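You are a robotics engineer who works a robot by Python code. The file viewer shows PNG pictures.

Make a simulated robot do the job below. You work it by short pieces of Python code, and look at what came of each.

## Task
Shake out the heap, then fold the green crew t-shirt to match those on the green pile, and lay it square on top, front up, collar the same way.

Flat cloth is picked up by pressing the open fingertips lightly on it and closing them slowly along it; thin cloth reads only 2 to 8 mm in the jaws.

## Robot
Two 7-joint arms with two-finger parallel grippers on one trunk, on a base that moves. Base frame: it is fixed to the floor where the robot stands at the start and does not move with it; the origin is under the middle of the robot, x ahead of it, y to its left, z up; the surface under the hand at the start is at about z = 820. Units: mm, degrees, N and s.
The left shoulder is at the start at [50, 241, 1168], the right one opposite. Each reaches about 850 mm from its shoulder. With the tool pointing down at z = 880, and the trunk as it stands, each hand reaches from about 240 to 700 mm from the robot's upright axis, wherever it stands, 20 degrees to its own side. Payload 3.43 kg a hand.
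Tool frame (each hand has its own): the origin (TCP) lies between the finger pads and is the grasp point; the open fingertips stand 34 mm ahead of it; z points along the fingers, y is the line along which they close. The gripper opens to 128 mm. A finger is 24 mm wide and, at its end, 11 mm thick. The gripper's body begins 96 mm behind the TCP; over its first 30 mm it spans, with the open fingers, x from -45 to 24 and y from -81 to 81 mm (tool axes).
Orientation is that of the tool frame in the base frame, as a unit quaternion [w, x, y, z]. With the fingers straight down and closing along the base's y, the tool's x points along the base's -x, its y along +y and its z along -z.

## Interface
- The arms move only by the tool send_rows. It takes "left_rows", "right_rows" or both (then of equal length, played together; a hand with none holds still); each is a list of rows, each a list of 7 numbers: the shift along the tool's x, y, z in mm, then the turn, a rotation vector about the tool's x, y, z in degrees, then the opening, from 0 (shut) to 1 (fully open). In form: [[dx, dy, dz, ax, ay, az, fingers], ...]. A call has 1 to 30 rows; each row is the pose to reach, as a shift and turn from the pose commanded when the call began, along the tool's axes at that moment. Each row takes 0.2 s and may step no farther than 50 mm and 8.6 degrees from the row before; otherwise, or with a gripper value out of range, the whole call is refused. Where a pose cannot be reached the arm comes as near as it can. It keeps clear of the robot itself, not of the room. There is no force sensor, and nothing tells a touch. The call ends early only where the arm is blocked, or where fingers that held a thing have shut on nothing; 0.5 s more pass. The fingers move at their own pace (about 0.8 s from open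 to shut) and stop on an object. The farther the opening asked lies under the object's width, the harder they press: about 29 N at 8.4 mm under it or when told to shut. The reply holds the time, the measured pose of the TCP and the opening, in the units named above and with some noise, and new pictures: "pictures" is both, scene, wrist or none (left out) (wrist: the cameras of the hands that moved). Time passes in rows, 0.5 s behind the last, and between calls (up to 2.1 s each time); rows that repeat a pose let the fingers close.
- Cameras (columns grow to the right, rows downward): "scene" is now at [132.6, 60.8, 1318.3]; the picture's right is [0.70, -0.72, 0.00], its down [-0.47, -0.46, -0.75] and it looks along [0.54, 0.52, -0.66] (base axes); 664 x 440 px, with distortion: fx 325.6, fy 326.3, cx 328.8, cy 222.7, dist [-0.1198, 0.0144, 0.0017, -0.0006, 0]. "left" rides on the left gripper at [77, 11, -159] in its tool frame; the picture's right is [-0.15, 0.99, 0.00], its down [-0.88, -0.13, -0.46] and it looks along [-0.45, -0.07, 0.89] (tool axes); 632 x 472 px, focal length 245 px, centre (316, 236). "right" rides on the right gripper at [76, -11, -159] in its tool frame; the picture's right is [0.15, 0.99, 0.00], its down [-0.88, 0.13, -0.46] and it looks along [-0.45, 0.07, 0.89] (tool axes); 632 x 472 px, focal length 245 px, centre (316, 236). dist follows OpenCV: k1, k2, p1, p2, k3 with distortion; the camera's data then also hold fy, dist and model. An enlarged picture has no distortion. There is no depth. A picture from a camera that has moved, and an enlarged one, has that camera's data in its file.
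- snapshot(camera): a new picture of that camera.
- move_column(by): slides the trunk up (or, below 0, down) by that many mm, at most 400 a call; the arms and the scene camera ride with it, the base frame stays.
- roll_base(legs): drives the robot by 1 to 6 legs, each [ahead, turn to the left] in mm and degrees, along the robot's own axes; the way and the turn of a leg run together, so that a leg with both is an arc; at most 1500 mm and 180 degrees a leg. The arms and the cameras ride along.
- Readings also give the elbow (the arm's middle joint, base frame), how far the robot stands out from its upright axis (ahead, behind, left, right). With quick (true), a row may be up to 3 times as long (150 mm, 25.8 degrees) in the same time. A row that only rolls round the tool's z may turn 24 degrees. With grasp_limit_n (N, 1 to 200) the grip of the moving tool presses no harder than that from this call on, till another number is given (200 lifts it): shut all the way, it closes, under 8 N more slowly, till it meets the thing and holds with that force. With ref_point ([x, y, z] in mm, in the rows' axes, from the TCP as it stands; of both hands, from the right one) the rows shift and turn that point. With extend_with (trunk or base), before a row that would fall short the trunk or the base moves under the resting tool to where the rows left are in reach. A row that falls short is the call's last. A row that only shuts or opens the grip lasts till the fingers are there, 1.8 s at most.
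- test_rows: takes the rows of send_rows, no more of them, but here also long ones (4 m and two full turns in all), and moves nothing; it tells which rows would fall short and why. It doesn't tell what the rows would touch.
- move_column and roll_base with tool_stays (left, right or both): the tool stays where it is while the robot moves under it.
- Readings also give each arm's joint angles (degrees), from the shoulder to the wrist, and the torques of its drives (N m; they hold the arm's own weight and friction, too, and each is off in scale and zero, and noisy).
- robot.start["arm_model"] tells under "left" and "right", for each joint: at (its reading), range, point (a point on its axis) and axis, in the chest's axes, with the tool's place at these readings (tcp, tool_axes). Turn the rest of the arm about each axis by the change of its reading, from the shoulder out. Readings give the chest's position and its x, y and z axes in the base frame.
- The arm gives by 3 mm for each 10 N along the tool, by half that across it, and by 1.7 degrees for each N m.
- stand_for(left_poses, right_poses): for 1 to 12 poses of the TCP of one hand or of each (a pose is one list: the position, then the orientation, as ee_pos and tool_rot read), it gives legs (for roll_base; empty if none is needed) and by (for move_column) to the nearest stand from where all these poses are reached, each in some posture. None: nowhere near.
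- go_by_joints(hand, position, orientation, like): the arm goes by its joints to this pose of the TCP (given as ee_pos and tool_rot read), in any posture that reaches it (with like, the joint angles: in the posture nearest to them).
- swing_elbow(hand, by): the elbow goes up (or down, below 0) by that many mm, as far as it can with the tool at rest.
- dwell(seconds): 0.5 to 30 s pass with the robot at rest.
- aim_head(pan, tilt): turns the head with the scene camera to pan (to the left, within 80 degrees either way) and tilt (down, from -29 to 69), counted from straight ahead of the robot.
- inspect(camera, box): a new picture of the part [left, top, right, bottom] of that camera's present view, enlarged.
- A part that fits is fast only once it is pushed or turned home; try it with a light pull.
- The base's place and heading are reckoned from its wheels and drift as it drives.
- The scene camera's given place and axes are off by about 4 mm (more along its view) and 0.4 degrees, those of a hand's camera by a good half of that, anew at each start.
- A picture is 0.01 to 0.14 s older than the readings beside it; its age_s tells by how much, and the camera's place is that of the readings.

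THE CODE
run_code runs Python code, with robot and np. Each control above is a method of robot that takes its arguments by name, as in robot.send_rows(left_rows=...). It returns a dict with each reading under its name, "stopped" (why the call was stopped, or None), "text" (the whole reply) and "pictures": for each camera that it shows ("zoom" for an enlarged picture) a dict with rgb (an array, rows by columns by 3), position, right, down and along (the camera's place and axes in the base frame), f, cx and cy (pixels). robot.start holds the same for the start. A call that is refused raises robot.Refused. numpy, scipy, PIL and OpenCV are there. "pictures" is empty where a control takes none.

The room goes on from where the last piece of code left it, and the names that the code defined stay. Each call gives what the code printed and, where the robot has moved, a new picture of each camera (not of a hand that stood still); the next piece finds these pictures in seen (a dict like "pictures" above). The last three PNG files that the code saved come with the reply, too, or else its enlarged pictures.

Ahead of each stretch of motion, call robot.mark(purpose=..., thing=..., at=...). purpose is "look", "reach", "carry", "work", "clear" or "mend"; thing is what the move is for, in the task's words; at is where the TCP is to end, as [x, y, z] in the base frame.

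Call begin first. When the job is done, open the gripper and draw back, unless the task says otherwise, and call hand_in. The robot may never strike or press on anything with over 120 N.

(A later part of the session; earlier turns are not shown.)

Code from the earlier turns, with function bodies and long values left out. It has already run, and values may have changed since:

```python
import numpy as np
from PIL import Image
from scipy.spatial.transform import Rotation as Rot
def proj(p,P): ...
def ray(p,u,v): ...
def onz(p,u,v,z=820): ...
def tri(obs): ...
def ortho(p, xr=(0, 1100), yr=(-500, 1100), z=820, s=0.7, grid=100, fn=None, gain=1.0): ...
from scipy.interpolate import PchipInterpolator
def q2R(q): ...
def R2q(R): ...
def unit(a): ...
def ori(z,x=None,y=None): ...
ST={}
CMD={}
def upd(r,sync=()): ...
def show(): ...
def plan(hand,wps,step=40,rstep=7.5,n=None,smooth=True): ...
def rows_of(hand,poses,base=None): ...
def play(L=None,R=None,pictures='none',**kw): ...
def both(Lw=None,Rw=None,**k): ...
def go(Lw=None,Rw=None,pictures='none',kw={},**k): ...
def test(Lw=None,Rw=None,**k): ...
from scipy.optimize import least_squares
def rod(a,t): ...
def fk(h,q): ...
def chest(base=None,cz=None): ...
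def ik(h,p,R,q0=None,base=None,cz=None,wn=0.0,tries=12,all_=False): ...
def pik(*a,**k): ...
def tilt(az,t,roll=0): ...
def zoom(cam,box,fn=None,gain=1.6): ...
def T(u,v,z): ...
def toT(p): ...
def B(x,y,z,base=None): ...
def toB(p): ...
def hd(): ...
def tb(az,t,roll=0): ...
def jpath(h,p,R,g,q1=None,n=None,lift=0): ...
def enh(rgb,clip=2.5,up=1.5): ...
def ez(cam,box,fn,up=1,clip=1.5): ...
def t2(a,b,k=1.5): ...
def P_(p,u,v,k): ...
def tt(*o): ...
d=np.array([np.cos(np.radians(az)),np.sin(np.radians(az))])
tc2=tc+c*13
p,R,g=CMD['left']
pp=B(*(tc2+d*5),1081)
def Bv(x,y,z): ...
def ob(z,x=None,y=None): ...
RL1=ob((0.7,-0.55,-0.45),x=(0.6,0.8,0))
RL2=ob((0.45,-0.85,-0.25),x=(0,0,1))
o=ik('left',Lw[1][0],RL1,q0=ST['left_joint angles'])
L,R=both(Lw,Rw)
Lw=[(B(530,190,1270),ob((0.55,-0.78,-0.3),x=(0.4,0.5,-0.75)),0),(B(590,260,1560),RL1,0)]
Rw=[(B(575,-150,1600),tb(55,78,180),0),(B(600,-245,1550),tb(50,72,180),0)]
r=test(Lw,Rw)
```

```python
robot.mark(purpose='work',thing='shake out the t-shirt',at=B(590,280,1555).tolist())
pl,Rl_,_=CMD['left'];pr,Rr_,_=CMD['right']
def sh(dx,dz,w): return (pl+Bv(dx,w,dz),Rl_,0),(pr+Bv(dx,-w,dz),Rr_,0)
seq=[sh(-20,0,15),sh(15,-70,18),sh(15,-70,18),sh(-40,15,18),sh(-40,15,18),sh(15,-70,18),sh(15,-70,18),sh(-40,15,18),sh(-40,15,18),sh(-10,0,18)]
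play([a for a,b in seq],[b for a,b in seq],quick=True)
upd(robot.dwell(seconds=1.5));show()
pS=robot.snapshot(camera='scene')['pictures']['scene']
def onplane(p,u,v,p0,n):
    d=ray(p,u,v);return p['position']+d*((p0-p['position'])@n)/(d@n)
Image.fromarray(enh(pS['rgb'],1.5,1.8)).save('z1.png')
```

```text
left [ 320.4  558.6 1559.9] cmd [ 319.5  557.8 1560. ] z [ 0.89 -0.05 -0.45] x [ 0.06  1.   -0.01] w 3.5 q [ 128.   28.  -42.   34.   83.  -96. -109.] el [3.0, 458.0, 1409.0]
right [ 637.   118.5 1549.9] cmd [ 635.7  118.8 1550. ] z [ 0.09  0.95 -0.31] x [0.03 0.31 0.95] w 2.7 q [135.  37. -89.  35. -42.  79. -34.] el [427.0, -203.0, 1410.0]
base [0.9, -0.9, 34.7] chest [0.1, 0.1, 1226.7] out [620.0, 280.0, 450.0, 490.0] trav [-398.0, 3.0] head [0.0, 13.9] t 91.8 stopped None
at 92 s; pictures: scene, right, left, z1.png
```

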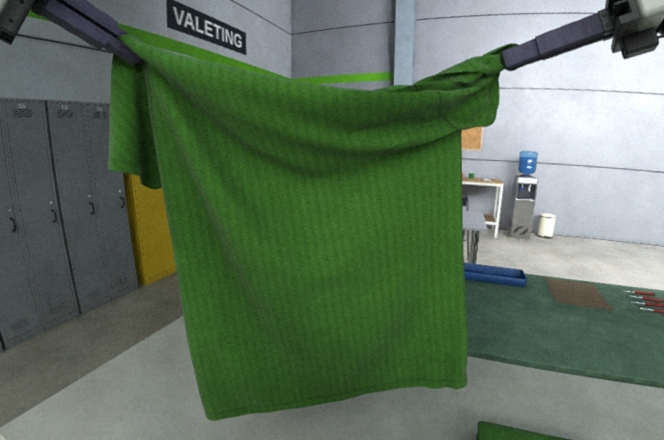

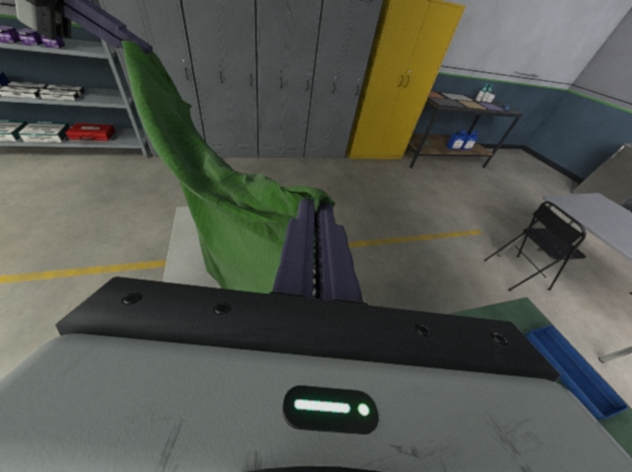

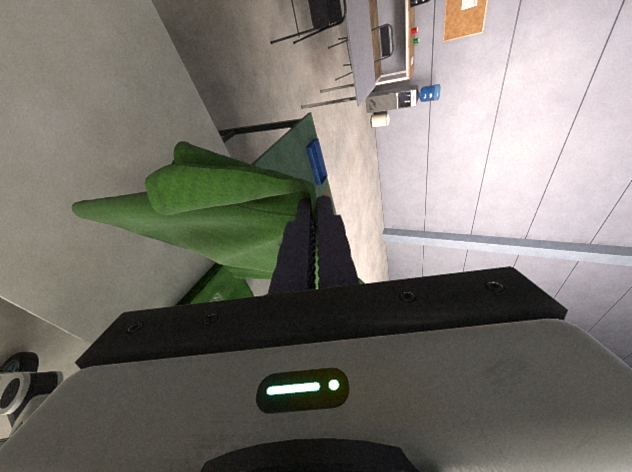

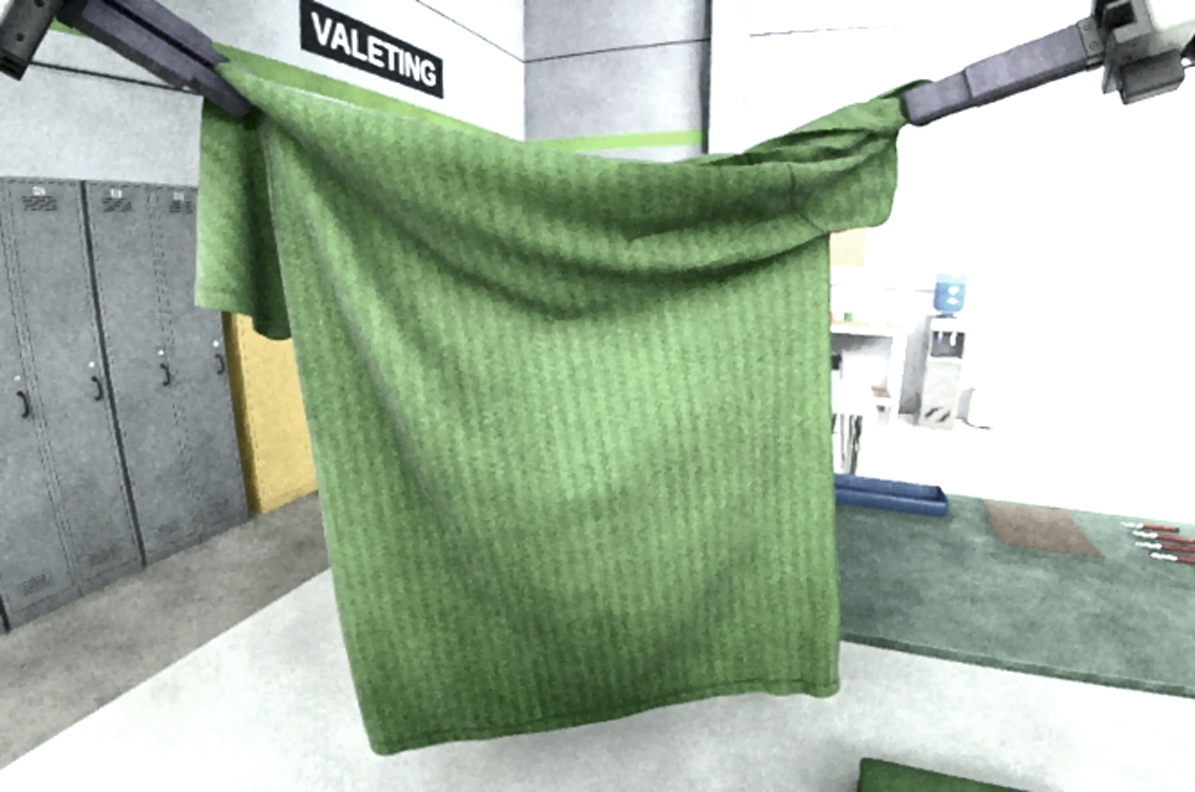

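```python
hB=tt(P_(pS,378,753,1.8),(seen['left'],73,208))
n=Bv(1,0,0)
for nm,(u,v) in dict(hemB=(378,753),hemA=(838,693),armA=(828,235),slB1=(197,305),slB2=(275,340),gripL=(250,112)).items():
    print(nm,np.round(toB(onplane(pS,u/1.8,v/1.8,B(610,0,0),n))))
RL3=ob((0.5,-0.75,-0.4),x=(0.2,-0.35,0.9))
pik('left',B(560,110,1600),RL3)
pik('left',B(560,110,1600),ob((0.7,-0.68,-0.2),x=(0.1,-0.2,0.9)))
```

```text
[607. 216. 956.] [4.3 4.3]
hemB [610. 213. 957.]
hemA [ 610. -230. 1030.]
armA [ 610. -174. 1440.]
slB1 [ 610.  317. 1391.]
slB2 [ 610.  252. 1362.]
gripL [ 610.  257. 1534.]
  err 0.6 margin 6 q [139.   8. -69.   8. -61.  91. -33.] elbow [  53.  360. 1464.]
  err 0.6 margin 6 q [138.   7. -47.   8. -83.  92. -33.] elbow [  53.  360. 1464.]
  err 0.5 margin 6 q [139.   8. -65.   8. 115. -91. 147.] elbow [  53.  360. 1464.]
  err 0.0 margin 45 q [125.  29. -57.  62. -82.  68.  -2.] elbow [   8.  466. 1395.]
  err 0.0 margin 38 q [132.  32. -73.  62. -70.  61.  -4.] elbow [ -18.  462. 1414.]
  err 0.0 margin 0 q [-36. 147.  83.  62. 131. -52. 170.] elbow [ -52.  443. 1445.]
  err 0.0 margin 0 q [141.  33. -90.  62. 125. -55. 172.] elbow [ -43.  450. 1436.]
at 92 s; pictures: none, as the robot has not moved
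```

```python
Lw=[(B(570,140,1610),ob((0.8,-0.5,-0.3),x=(0.5,0.85,0.1)),0)]
Rw=[(B(600,-170,1400),None,0),(B(590,-100,1270),tb(70,72,180),0)]
r=test(Lw,Rw)
if 'would fall short' not in r['text']:
    robot.mark(purpose='work',thing='t-shirt: change grip from sleeve to hem corner',at=Rw[-1][0].tolist())
    go(Lw,Rw)
    p,R,g=CMD['right'];play(R=[(p,R,0.4)])
    Rw=[(p-R.apply([0,0,1])*70,None,0.6),(B(540,-330,1130),tb(70,80,180),0.6)]
    test(None,Rw);go(None,Rw);show()
```

```text
every row is in reach
every row is in reach
left [ 390.5  439.4 1609.8] cmd [ 389.8  438.7 1610. ] z [ 0.95  0.04 -0.3 ] x [-0.02  1.    0.08] w 3.5 q [126.  21. -46.  53.  76. -83. -88.] el [36.0, 439.0, 1410.0]
right [ 632.7   34.3 1129.8] cmd [ 632.7   35.2 1130. ] z [-0.25  0.95 -0.17] x [-0.04  0.16  0.99] w 76.4 q [ 79.  72. -86.  72.  -9.  69. -94.] el [435.0, -343.0, 1206.0]
base [0.9, -0.9, 34.7] chest [0.1, 0.1, 1225.7] out [610.0, 280.0, 410.0, 600.0] trav [-398.0, 3.0] head [0.0, 13.9] t 99.4 stopped None
at 100 s; pictures: scene, right, left
```

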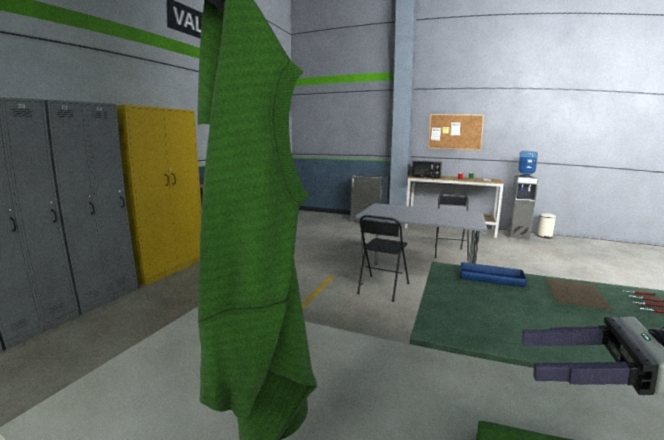

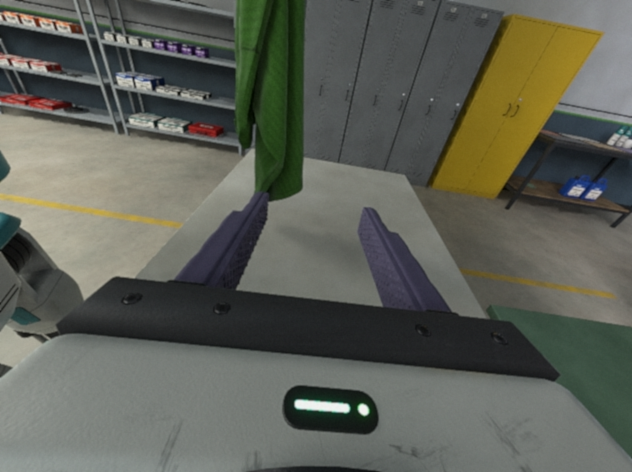

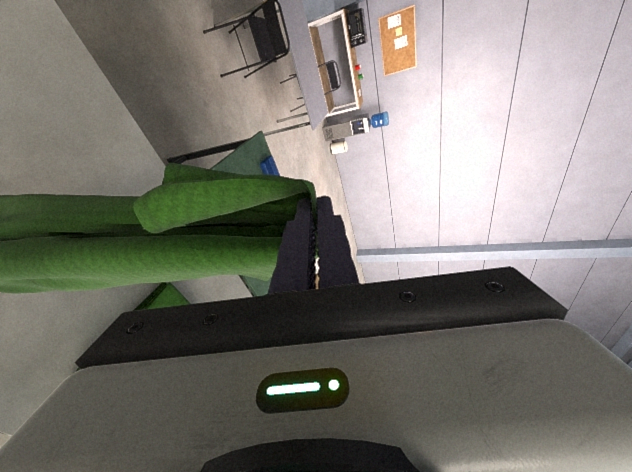

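```python
RL3=ob((0.62,-0.75,-0.2),x=(0.1,-0.2,0.9));pL3=B(560,120,1600)
o=ik('left',pL3,RL3,q0=[125,29,-57,62,-82,68,-2]);print(o)
q0=np.array(ST['left_joint angles']);q1=o[2];c_,C_=chest()
def jrows(h,qs,n):
    qs=np.array(qs);s=np.linspace(0,1,len(qs));f=PchipInterpolator(s,qs);out=[]
    c_,C_=chest()
    for t in np.linspace(0,1,n+1):
        a,b,_=fk(h,f(t));out.append((C_@a+c_,Rot.from_matrix(C_@b)))
    return out
# via with straight wrist, TCP kept near its place
def fv(x):
    q=np.array([*x[:4],-3,0,-45]);a,b,_=fk('left',q)
    return np.concatenate([(C_@a+c_-B(600,130,1630)),0.3*(x-(q0[:4]+q1[:4])/2),[100*(b[2,2])]])
xv=least_squares(fv,q0[:4]).x;qv=np.array([*xv,-3,0,-45]);print(qv.round())
J=jrows('left',[q0,qv,q1],22)
for p,R in J[::2]: print(np.round(toB(p)),np.round(R.apply([0,0,1]),2),np.round(R.apply([1,0,0]),2))
Lw=[(p,R,0) for p,R in J[1:-1]]+[(pL3,RL3,0)]
r=test(Lw)
```

```text
(0.0, 44.522108336450316, array([125.47789166,  29.3982271 , -58.56038232,  55.10553967,
       -72.37255899,  69.35559987, -10.9891051 ]), array([   6.60629594,  465.37196541, 1395.87072054]))
[ 165.   26. -141.   79.   -3.    0.  -45.]
[ 571.  140. 1611.] [ 0.95  0.04 -0.3 ] [-0.02  1.    0.08]
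[ 589.  155. 1671.] [ 0.86  0.5  -0.  ] [-0.44  0.76  0.49]
[ 587.  163. 1717.] [0.75 0.57 0.34] [-0.6   0.37  0.7 ]
[ 587.  160. 1725.] [0.75 0.44 0.5 ] [-0.58  0.06  0.81]
[ 595.  151. 1698.] [0.84 0.28 0.47] [-0.45 -0.15  0.88]
[ 601.  138. 1652.] [0.94 0.16 0.31] [-0.27 -0.27  0.93]
[ 599.  118. 1603.] [0.99 0.06 0.11] [-0.09 -0.35  0.93]
[ 592.   95. 1562.] [ 1.   -0.01 -0.09] [ 0.07 -0.42  0.91]
[ 580.   73. 1539.] [ 0.97 -0.06 -0.23] [ 0.18 -0.46  0.87]
[ 566.   56. 1543.] [ 0.95 -0.11 -0.31] [ 0.22 -0.46  0.86]
[ 555.   63. 1570.] [ 0.94 -0.18 -0.29] [ 0.21 -0.36  0.91]
[ 560.  120. 1600.] [ 0.94 -0.27 -0.2 ] [ 0.18 -0.11  0.98]
every row is in reach
at 102 s; pictures: scene
```

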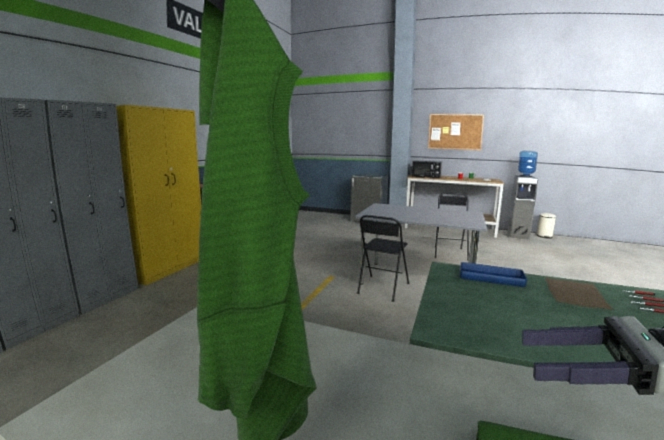

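```python
robot.mark(purpose='work',thing='t-shirt: turn its hem corner to the right hand',at=pL3.tolist())
try:
    r=robot.go_by_joints(hand='left',position=pL3.tolist(),orientation=R2q(RL3),like=q1.tolist());upd(r,('left',))
    upd(robot.dwell(seconds=1.5));show()
except robot.Refused as e: print('refused',e)
```

```text
refused it found no way there; nothing moved
at 102 s; pictures: scene
```

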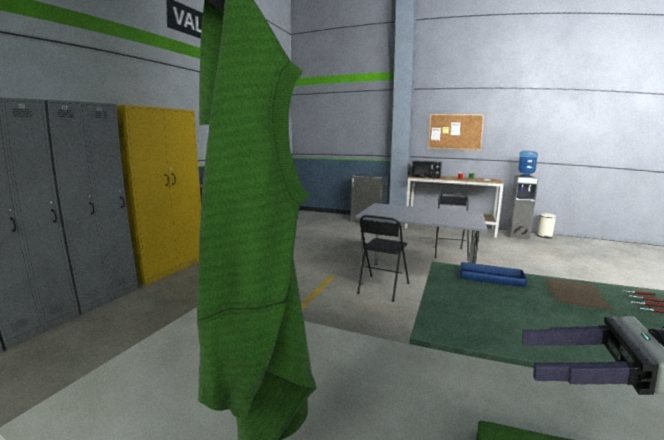

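```python
def dev(h,qa,qb):
    J=jrows(h,[qa,qb],20);P=np.array([p for p,_ in J]);a,b=P[0],P[-1]
    t=np.clip((P-a)@(b-a)/((b-a)@(b-a)),0,1)
    return round(np.linalg.norm(P-(a+t[:,None]*(b-a)),axis=1).max()),round(min(a[2],b[2])-P[:,2].min())
print(dev('left',q0,q1))
for w in ((20,15,-45),(-10,15,-40),(-40,20,-30)):
  for zt in (1650,1700):
    def fv(x):
        q=np.array([*x[:4],*w]);a,b,_=fk('left',q)
        return np.concatenate([(C_@a+c_-B(590,130,zt)),0.5*(x-(q0[:4]+q1[:4])/2)])
    xv=least_squares(fv,q0[:4]).x;qv=np.array([*xv,*w]);p,R=jrows('left',[qv,qv],1)[0]
    print(qv.round(),np.round(toB(p)),np.round(R.apply([0,0,1]),2),np.round(R.apply([1,0,0]),2),dev('left',q0,qv),dev('left',qv,q1))
```

```text
(282, 0)
[106.  35. -63.  70.  20.  15. -45.] [ 591.  130. 1651.] [ 0.69 -0.29  0.67] [-0.08  0.88  0.46] (107, 0) (82, 0)
[110.  29. -61.  62.  20.  15. -45.] [ 591.  130. 1701.] [ 0.64 -0.25  0.72] [-0.11  0.9   0.42] (93, 0) (88, 0)
[108.  36. -62.  70. -10.  15. -40.] [ 591.  130. 1651.] [ 0.75 -0.3   0.59] [-0.33  0.61  0.72] (144, 0) (55, 0)
[111.  30. -60.  61. -10.  15. -40.] [ 591.  130. 1701.] [ 0.71 -0.27  0.65] [-0.37  0.65  0.67] (126, 0) (60, 0)
[110.  36. -60.  69. -40.  20. -30.] [ 591.  130. 1651.] [ 0.82 -0.3   0.49] [-0.41  0.29  0.86] (181, 0) (27, 0)
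[114.  31. -58.  60. -40.  20. -30.] [ 590.  130. 1701.] [ 0.79 -0.27  0.56] [-0.47  0.33  0.82] (161, 0) (32, 0)
at 102 s; pictures: none, as the robot has not moved
```

```python
qv=np.array([109,35,-61,69,-22,22,-36.]);p,R=jrows('left',[qv,qv],1)[0];print(toB(p),dev('left',q0,qv))
r=robot.go_by_joints(hand='left',position=p.tolist(),orientation=R2q(R),like=qv.tolist());upd(r,('left',));show()
J=jrows('left',[ST['left_joint angles'],q1],5)
Lw=[(CMD['left'][0]+(pL3-CMD['left'][0])*i/5,R,0) for i,(p,R) in list(enumerate(J))[1:-1]]+[(pL3,RL3,0)]
r=test(Lw)
if 'would fall short' not in r['text']:
    go(Lw);upd(robot.aim_head(pan=8,tilt=22));show()
```

```text
[ 573.98623532  103.99153136 1645.39752123] (178, 0)
Traceback (most recent call last):
  File "code43", line 3, in <module>
    r=robot.go_by_joints(hand='left',position=p.tolist(),orientation=R2q(R),like=qv.tolist());upd(r,('left',));show()
Refused: it found no way there; nothing moved
at 102 s; pictures: scene
```

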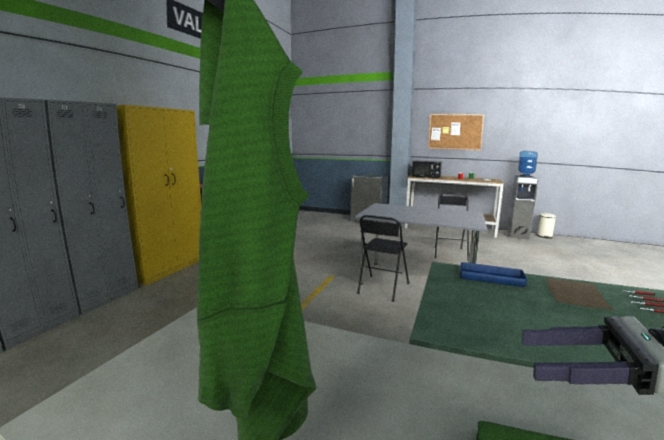

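```python
def tposes(h,poses):
    r=robot.test_rows(**{h+'_rows':rows_of(h,poses)});return r['text']
def flip_path(w5,w7,zt=1650):
    def fv(x):
        q=np.array([*x[:4],w5,0,w7]);a,b,_=fk('left',q)
        return np.concatenate([(C_@a+c_-B(590,130,zt)),0.5*(x-(q0[:4]+q1[:4])/2)])
    xv=least_squares(fv,q0[:4]).x
    qa=np.array([*xv,w5,-16,w7]);qb=np.array([*xv,w5,16,w7])
    Rs=[R for p,R in jrows('left',[q0,qa],9)][1:]+[R for p,R in jrows('left',[qa,qb],5)][1:]+[R for p,R in jrows('left',[qb,q1],10)][1:]
    pa=jrows('left',[qa,qa],1)[0][0];pb=jrows('left',[qb,qb],1)[0][0]
    Ps=[CMD['left'][0]+(pa-CMD['left'][0])*i/9 for i in range(1,10)]+[p for p,R in jrows('left',[qa,qb],5)][1:]+[pb+(pL3-pb)*i/10 for i in range(1,11)]
    return [(p,R,0) for p,R in zip(Ps,Rs)]
for w5,w7 in((30,-60),(0,-45),(-30,-30)):
    S=flip_path(w5,w7)
    ex=[(pL3,RL3*Rot.from_euler('z',a,degrees=True),0) for a in(30,60,90)]
    ex2=[(pL3,RL3*Rot.from_euler('z',-a,degrees=True),0) for a in(30,60,90)]
    print(w5,max(np.degrees((a[1].inv()*b[1]).magnitude()) for a,b in zip(S,S[1:])),tposes('left',S+ex)[:200],'|',tposes('left',S+ex2)[:200])
```

```text
30 10.180756570060984 left hand would fall short: row 27 (row 27: joint 3, 7 at its end (1 is at the shoulder); short by 1.0 mm and 59.0 degrees; another posture of the arm reaches the last pose; with extend_with the robot | every row is in reach
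0 10.331737517899446 left hand would fall short: row 27 (row 27: joint 3, 7 at its end (1 is at the shoulder); short by 1.0 mm and 59.0 degrees; another posture of the arm reaches the last pose; with extend_with the robot | every row is in reach
-30 13.162125741645532 left hand would fall short: row 27 (row 27: joint 3, 7 at its end (1 is at the shoulder); short by 1.0 mm and 59.0 degrees; another posture of the arm reaches the last pose; with extend_with the robot | every row is in reach
at 102 s; pictures: scene
```

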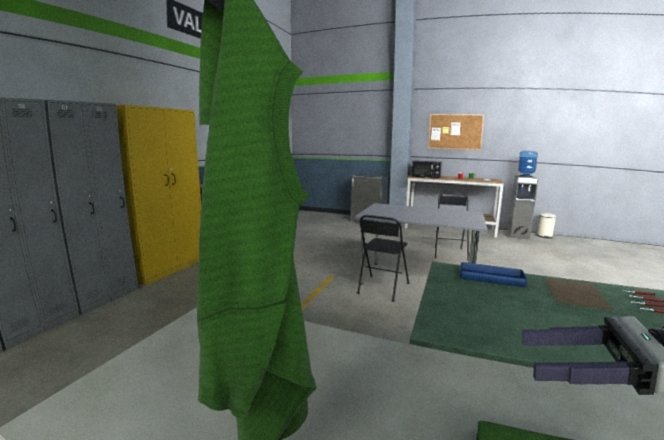

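```python
def fv(x):
    q=np.array([*x[:4],55,-20,-85]);a,b,_=fk('left',q)
    return np.concatenate([(C_@a+c_-B(590,140,1630)),0.5*(x-q0[:4])])
xv=least_squares(fv,q0[:4]).x;qa=np.array([*xv,55,-20,-85]);pa,Ra=jrows('left',[qa,qa],1)[0]
print(qa.round(),np.round(toB(pa)),Ra.as_matrix().round(2))
r=test([(pa,Ra,0)])
if 'would fall short' not in r['text']:
    go([(pa,Ra,0)]);show()
```

```text
[106.  39. -56.  84.  55. -20. -85.] [ 592.  139. 1632.] [[-0.21 -0.44  0.87]
 [ 0.87 -0.5  -0.04]
 [ 0.45  0.74  0.49]]
every row is in reach
left [ 408.2  451.4 1632.2] cmd [ 408.4  450.6 1632.1] z [ 0.87 -0.04  0.49] x [-0.21  0.87  0.45] w 3.5 q [ 97.  33. -41.  84.  57. -27. -98.] el [29.0, 507.0, 1275.0]
right [ 632.4   35.1 1130.4] cmd [ 632.7   35.2 1130. ] z [-0.25  0.95 -0.17] x [-0.04  0.17  0.98] w 76.4 q [ 80.  72. -86.  72.  -9.  69. -94.] el [436.0, -343.0, 1207.0]
base [0.9, -0.9, 34.7] chest [-0.0, 0.0, 1226.7] out [630.0, 280.0, 470.0, 600.0] trav [-398.0, 3.0] head [0.0, 13.9] t 103.6 stopped None
at 104 s; pictures: scene, left
```

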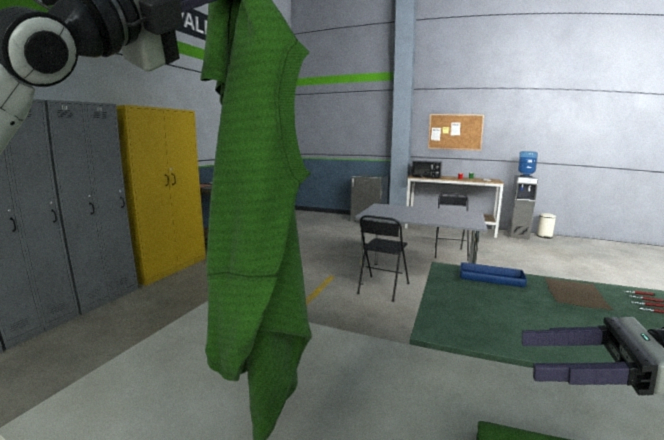

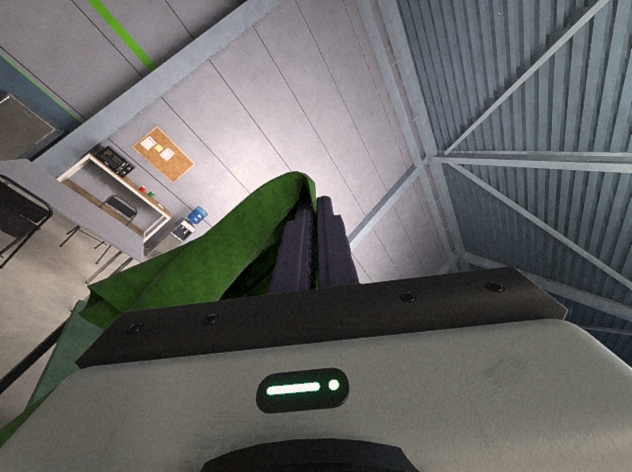

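```python
q0=np.array(ST['left_joint angles'])
done=False
for w in((-85,25,25),(-110,25,65)):
    qb=np.array([*q0[:4],*w]);p,R=jrows('left',[qb,qb],1)[0];print(np.round(toB(p)),dev('left',q0,qb),np.degrees((CMD['left'][1].inv()*R).magnitude()))
    try:
        r=robot.go_by_joints(hand='left',position=p.tolist(),orientation=R2q(R),like=qb.tolist());upd(r,('left',));done=True;break
    except robot.Refused as e: print('refused',e)
show()
if done and ST['left_joint angles'][5]>0:
    Lw=[(pL3,RL3,0)]
    r=test(Lw)
    if 'would fall short' not in r['text']:
        go(Lw);upd(robot.aim_head(pan=8,tilt=22));show()
```

```text
[ 544.   92. 1628.] (101, 0) 28.202240552904463
refused it found no way there; nothing moved
[ 576.  121. 1633.] (103, 0) 8.283478283445746
left [ 404.9  426.  1633.1] cmd [ 404.9  426.  1633.1] z [ 0.86 -0.15  0.49] x [-0.18  0.81  0.56] w 3.5 q [ 100.   35.  -45.   84. -110.   23.   68.] el [19.0, 509.0, 1283.0]
right [ 632.5   35.1 1130.2] cmd [ 632.7   35.2 1130. ] z [-0.25  0.95 -0.17] x [-0.04  0.17  0.98] w 76.4 q [ 80.  72. -86.  72.  -9.  69. -93.] el [436.0, -343.0, 1207.0]
base [0.9, -0.9, 34.7] chest [0.1, 0.1, 1225.8] out [610.0, 280.0, 480.0, 600.0] trav [-398.0, 3.0] head [0.0, 13.9] t 113.5 stopped None
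every row is in reach
left [ 392.9  417.2 1599.8] cmd [ 393.   416.6 1600. ] z [ 0.94 -0.27 -0.2 ] x [ 0.18 -0.1   0.98] w 3.5 q [122.  28. -51.  55. -79.  72. -10.] el [19.0, 465.0, 1387.0]
right [ 632.5   35.1 1130.3] cmd [ 632.7   35.2 1130. ] z [-0.25  0.95 -0.17] x [-0.04  0.17  0.98] w 76.4 q [ 80.  72. -86.  72.  -9.  69. -93.] el [436.0, -343.0, 1207.0]
base [0.9, -0.9, 34.7] chest [0.1, 0.1, 1225.8] out [600.0, 280.0, 440.0, 600.0] trav [-398.0, 3.0] head [7.9, 22.1] t 117.3 stopped None
at 118 s; pictures: scene, left
```

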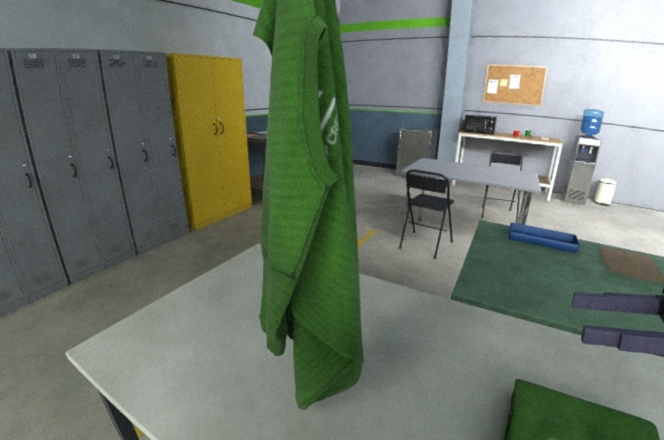

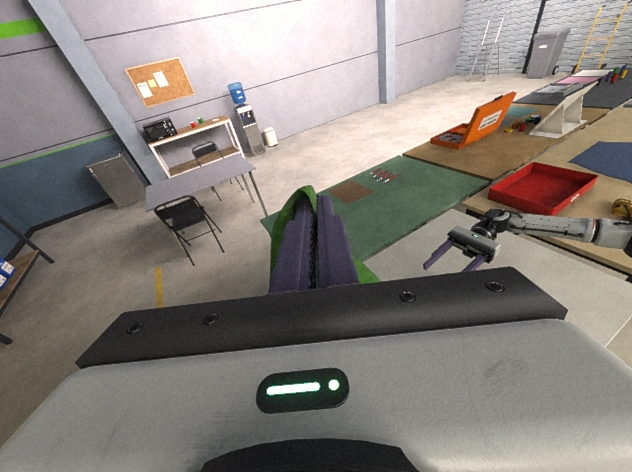

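```python
pr=robot.snapshot(camera='right')['pictures']['right'];Image.fromarray(pr['rgb']).save('z1.png')
Z4=ez('right',[170,0,410,220],'z2.png',1.5)
Z5=ez('scene',[220,220,420,420],'z3.png',1.5)
```

```text
at 120 s; pictures: z1.png, z2.png, z3.png
```

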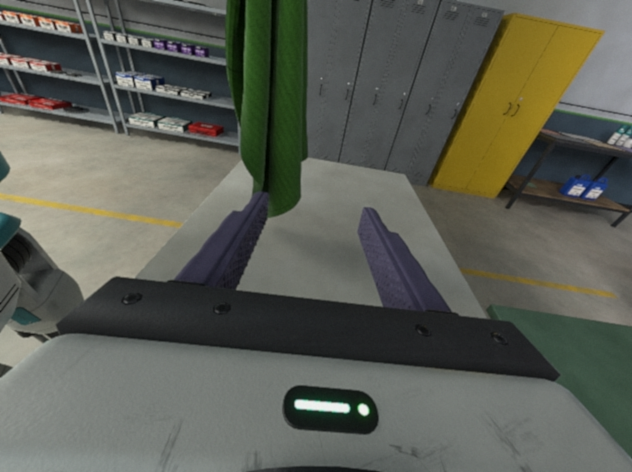

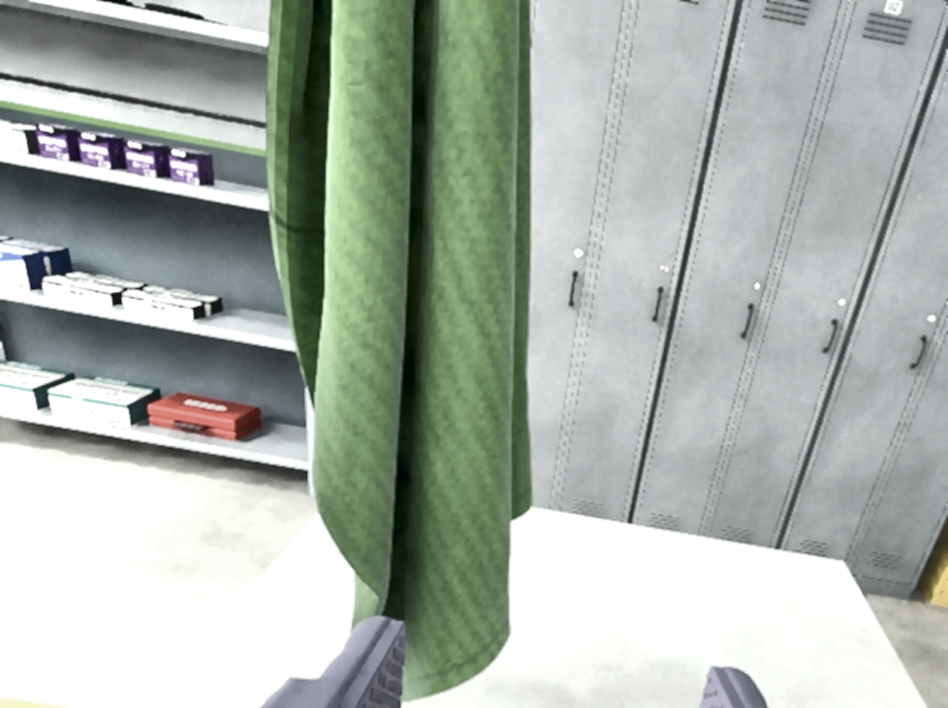

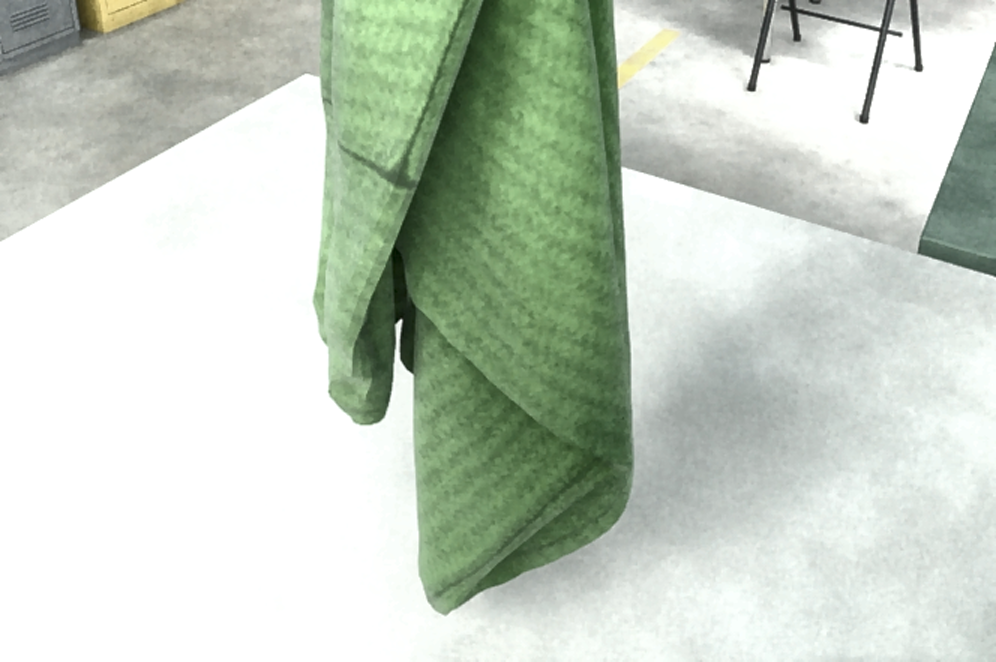

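```python
for az,pos in((-105,(440,90,1575)),(-115,(420,70,1575)),(-125,(400,60,1570))):
    R=tb(az,92,180);print(az,ik('left',B(*pos),R,q0=ST['left_joint angles']));test([(B(*pos),R,0)])
print(ik('right',B(540,-230,1080),tb(88,75,180),q0=ST['right_joint angles']))
```

```text
-105 (0.0, 30.89761106710209, array([113.85768201,  28.42918046, -56.65494364,  49.50416226,
       -17.15328339,  84.10238893, -42.57336156]), array([  34.97036163,  479.67980127, 1349.44704964]))
every row is in reach
-115 (0.0, 23.92389355648909, array([115.47092965,  22.57592596, -59.79843313,  43.03656614,
        -9.48425904,  91.07610644, -45.66588527]), array([  58.51985406,  459.68656701, 1360.95176647]))
every row is in reach
-125 (0.0, 16.132341739955194, array([115.48068065,  16.99178355, -59.55977196,  37.39452686,
        -4.72910654,  98.86765826, -46.80371032]), array([  81.38984243,  440.31157596, 1364.77051945]))
every row is in reach
(0.0, 35.68223053362375, array([ 67.74448102,  54.79665954, -68.51747675,  65.17773839,
       -27.47452347,  79.31776947, -89.84687097]), array([ 466.85103255, -264.65849121, 1159.05378376]))
at 120 s; pictures: scene
```

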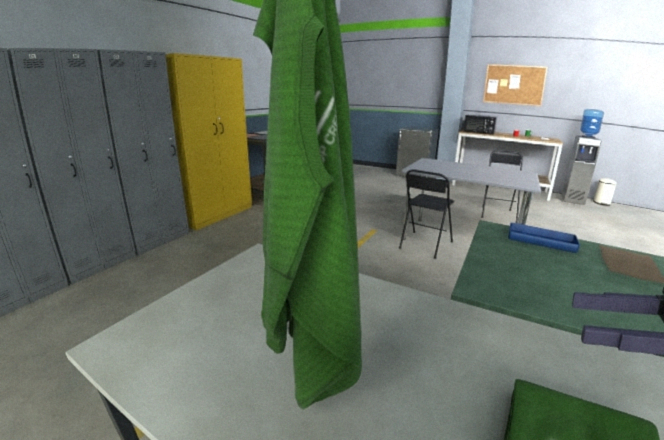

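```python
Lw=[(B(415,65,1578),tb(-120,92,180),0)]
Rw=[(B(530,-270,1090),tb(92,80,180),0.6)]
robot.mark(purpose='reach',thing='hem corner of the t-shirt',at=Rw[0][0].tolist())
go(Lw,Rw,rstep=6);upd(robot.aim_head(pan=3,tilt=36));upd(robot.dwell(seconds=1.0));show()
Z4=ez('right',[170,0,410,220],'z2.png',1.5)
Z5=ez('scene',[220,150,440,400],'z3.png',1.5)
```

```text
left [ 305.3  289.4 1577.4] cmd [ 305.1  288.8 1578. ] z [ 0.08 -1.    0.03] x [-0.    0.03  1.  ] w 3.4 q [110.  10. -26.  35. -38. 102. -37.] el [108.0, 426.0, 1348.0]
right [ 589.8   78.5 1090.4] cmd [ 590.3   78.8 1090. ] z [-0.59  0.79 -0.17] x [-0.1   0.14  0.99] w 76.4 q [  77.   54.  -86.   54.  -12.   91. -100.] el [473.0, -258.0, 1183.0]
base [0.9, -0.9, 34.7] chest [0.1, 0.0, 1225.8] out [600.0, 280.0, 350.0, 550.0] trav [-398.0, 3.0] head [3.1, 36.1] t 125.1 stopped None
at 126 s; pictures: scene, right, left, z2.png, z3.png
```

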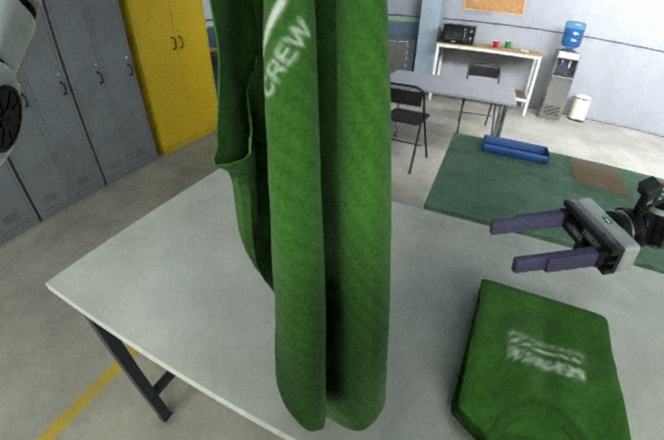

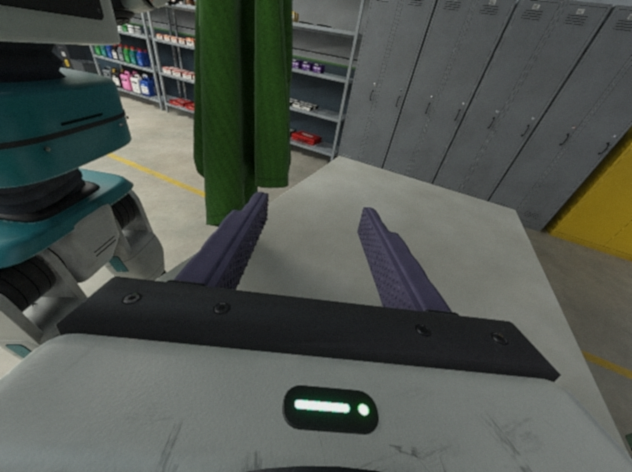

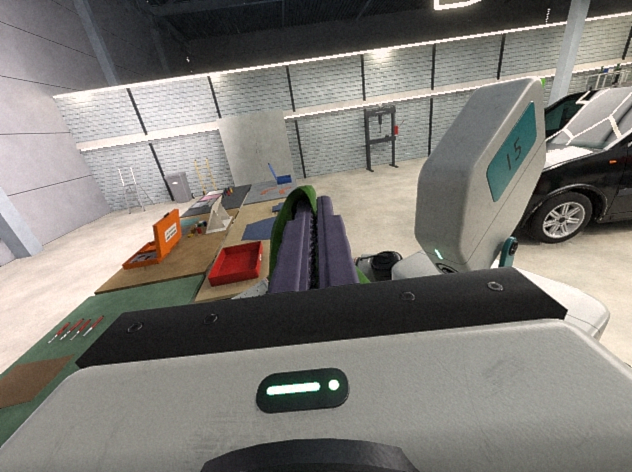

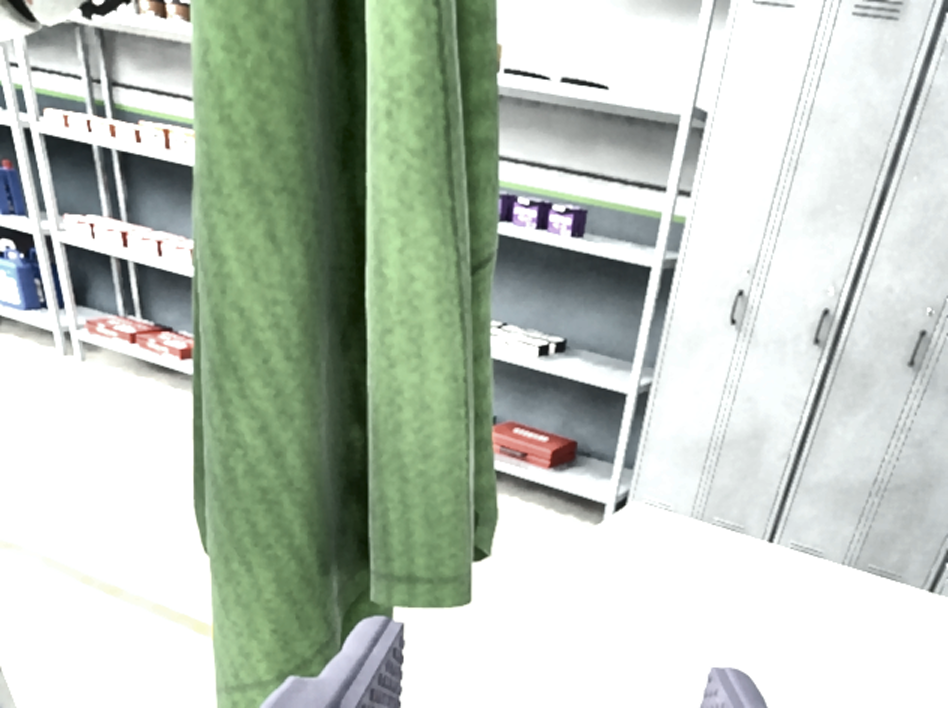

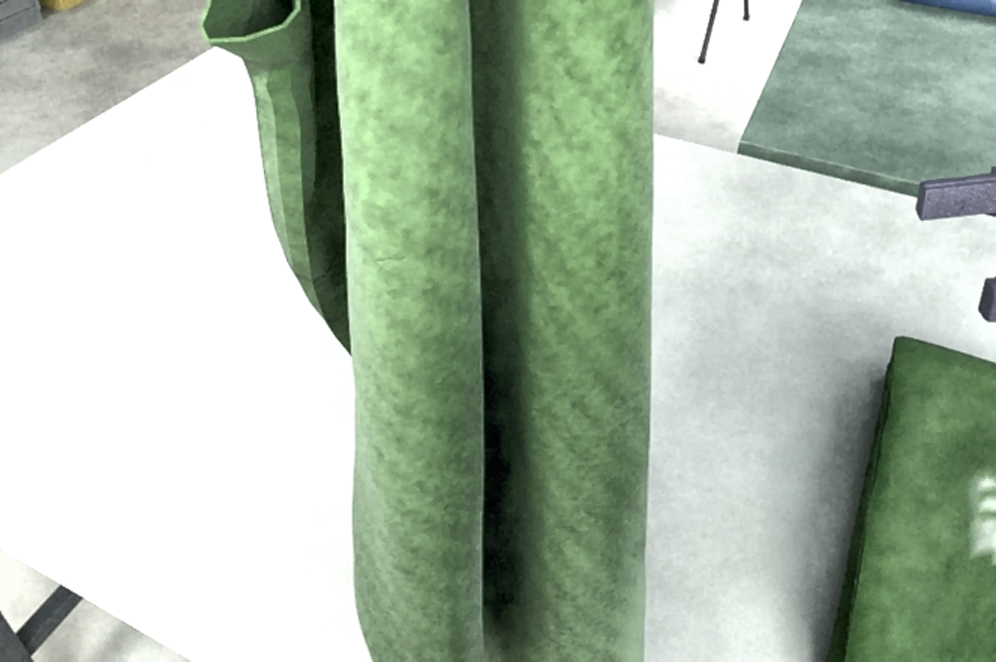

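```python
Z4a=Z4
for z in(980,995,1010): print(np.round(toB(onz(Z4,470/1.5,603/1.5,z))),np.round(toB(onz(Z4,372/1.5,603/1.5,z))))
Rw=[(B(490,-130,1015),tb(97,82,180),0.6)]
r=test(None,Rw)
if 'would fall short' not in r['text']:
    go(None,Rw);show()
    Z4=ez('right',[190,40,430,240],'z2.png',1.5)
```

```text
[476.  16. 980.] [422.  -4. 980.]
[479. -14. 995.] [429. -32. 995.]
[ 483.  -45. 1010.] [ 436.  -61. 1010.]
every row is in reach
left [ 305.2  289.4 1577.5] cmd [ 305.1  288.8 1578. ] z [ 0.08 -1.    0.03] x [-0.    0.03  1.  ] w 3.4 q [110.  10. -26.  35. -38. 101. -37.] el [108.0, 427.0, 1347.0]
right [ 476.3  171.5 1015.6] cmd [ 477.8  171.2 1015. ] z [-0.66  0.74 -0.14] x [-0.09  0.1   0.99] w 76.4 q [  67.   49.  -87.   73.  -13.   71. -106.] el [470.0, -238.0, 1143.0]
base [0.9, -0.9, 34.7] chest [0.1, 0.0, 1226.7] out [590.0, 280.0, 350.0, 520.0] trav [-398.0, 3.0] head [3.1, 36.1] t 128.7 stopped None
at 129 s; pictures: scene, right, z2.png
```

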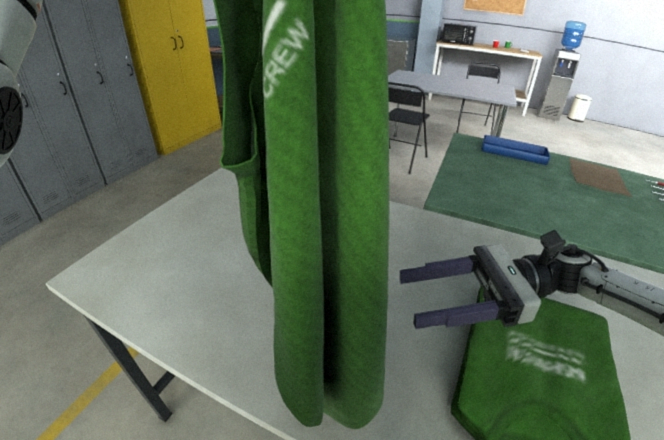

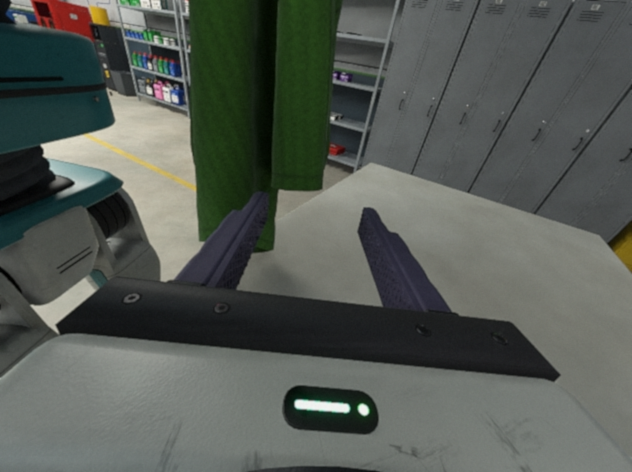

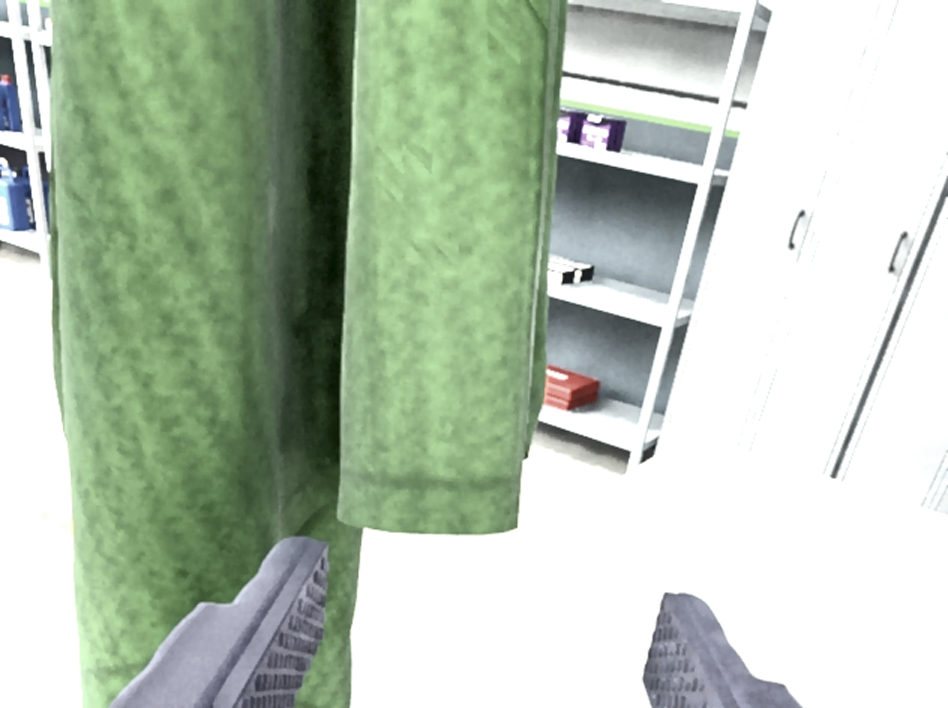

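```python
a=tt(P_(Z4a,470,603,1.5),P_(Z4,517,527,1.5))
b=tt(P_(Z4a,371,599,1.5),P_(Z4,338,519,1.5))
a2=tt(P_(Z4a,470,577,1.5),P_(Z4,520,480,1.5))
print(np.linalg.norm(a-CMD['left'][0]))
Z7=ez('right',[285,90,355,200],'z1.png',1.5)
```

```text
[ 485.  -71. 1024.] [0.3 0.3]
[ 433.  -49. 1006.] [0.1 0.1]
[ 484.  -64. 1033.] [0.1 0.1]
575.2616094018442
at 129 s; pictures: z1.png
```

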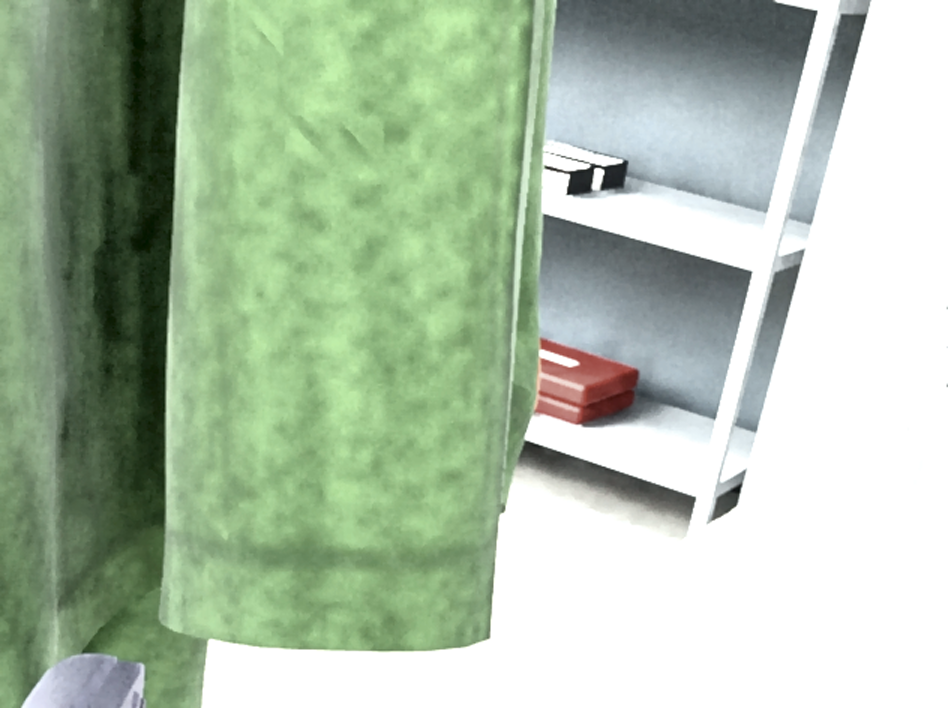

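```python
Z4b=ez('right',[250,110,370,210],'z1.png',1.5)
go(None,[(B(470,-125,1045),tb(90,82,180),0.5)],step=20);show()
Z4c=ez('right',[250,130,390,250],'z2.png',1.5)
```

```text
left [ 305.4  289.4 1577.4] cmd [ 305.1  288.8 1578. ] z [ 0.08 -1.    0.04] x [-0.    0.04  1.  ] w 3.4 q [110.  10. -26.  35. -38. 101. -37.] el [108.0, 427.0, 1347.0]
right [ 458.1  164.3 1045.9] cmd [ 458.5  163.9 1045. ] z [-0.57  0.81 -0.14] x [-0.08  0.12  0.99] w 64.5 q [  67.   59.  -85.   90.  -12.   57. -102.] el [459.0, -285.0, 1160.0]
base [0.9, -0.9, 34.7] chest [0.2, 0.1, 1226.7] out [590.0, 280.0, 350.0, 560.0] trav [-398.0, 3.0] head [3.1, 36.1] t 130.0 stopped None
at 130 s; pictures: scene, right, z1.png, z2.png
```

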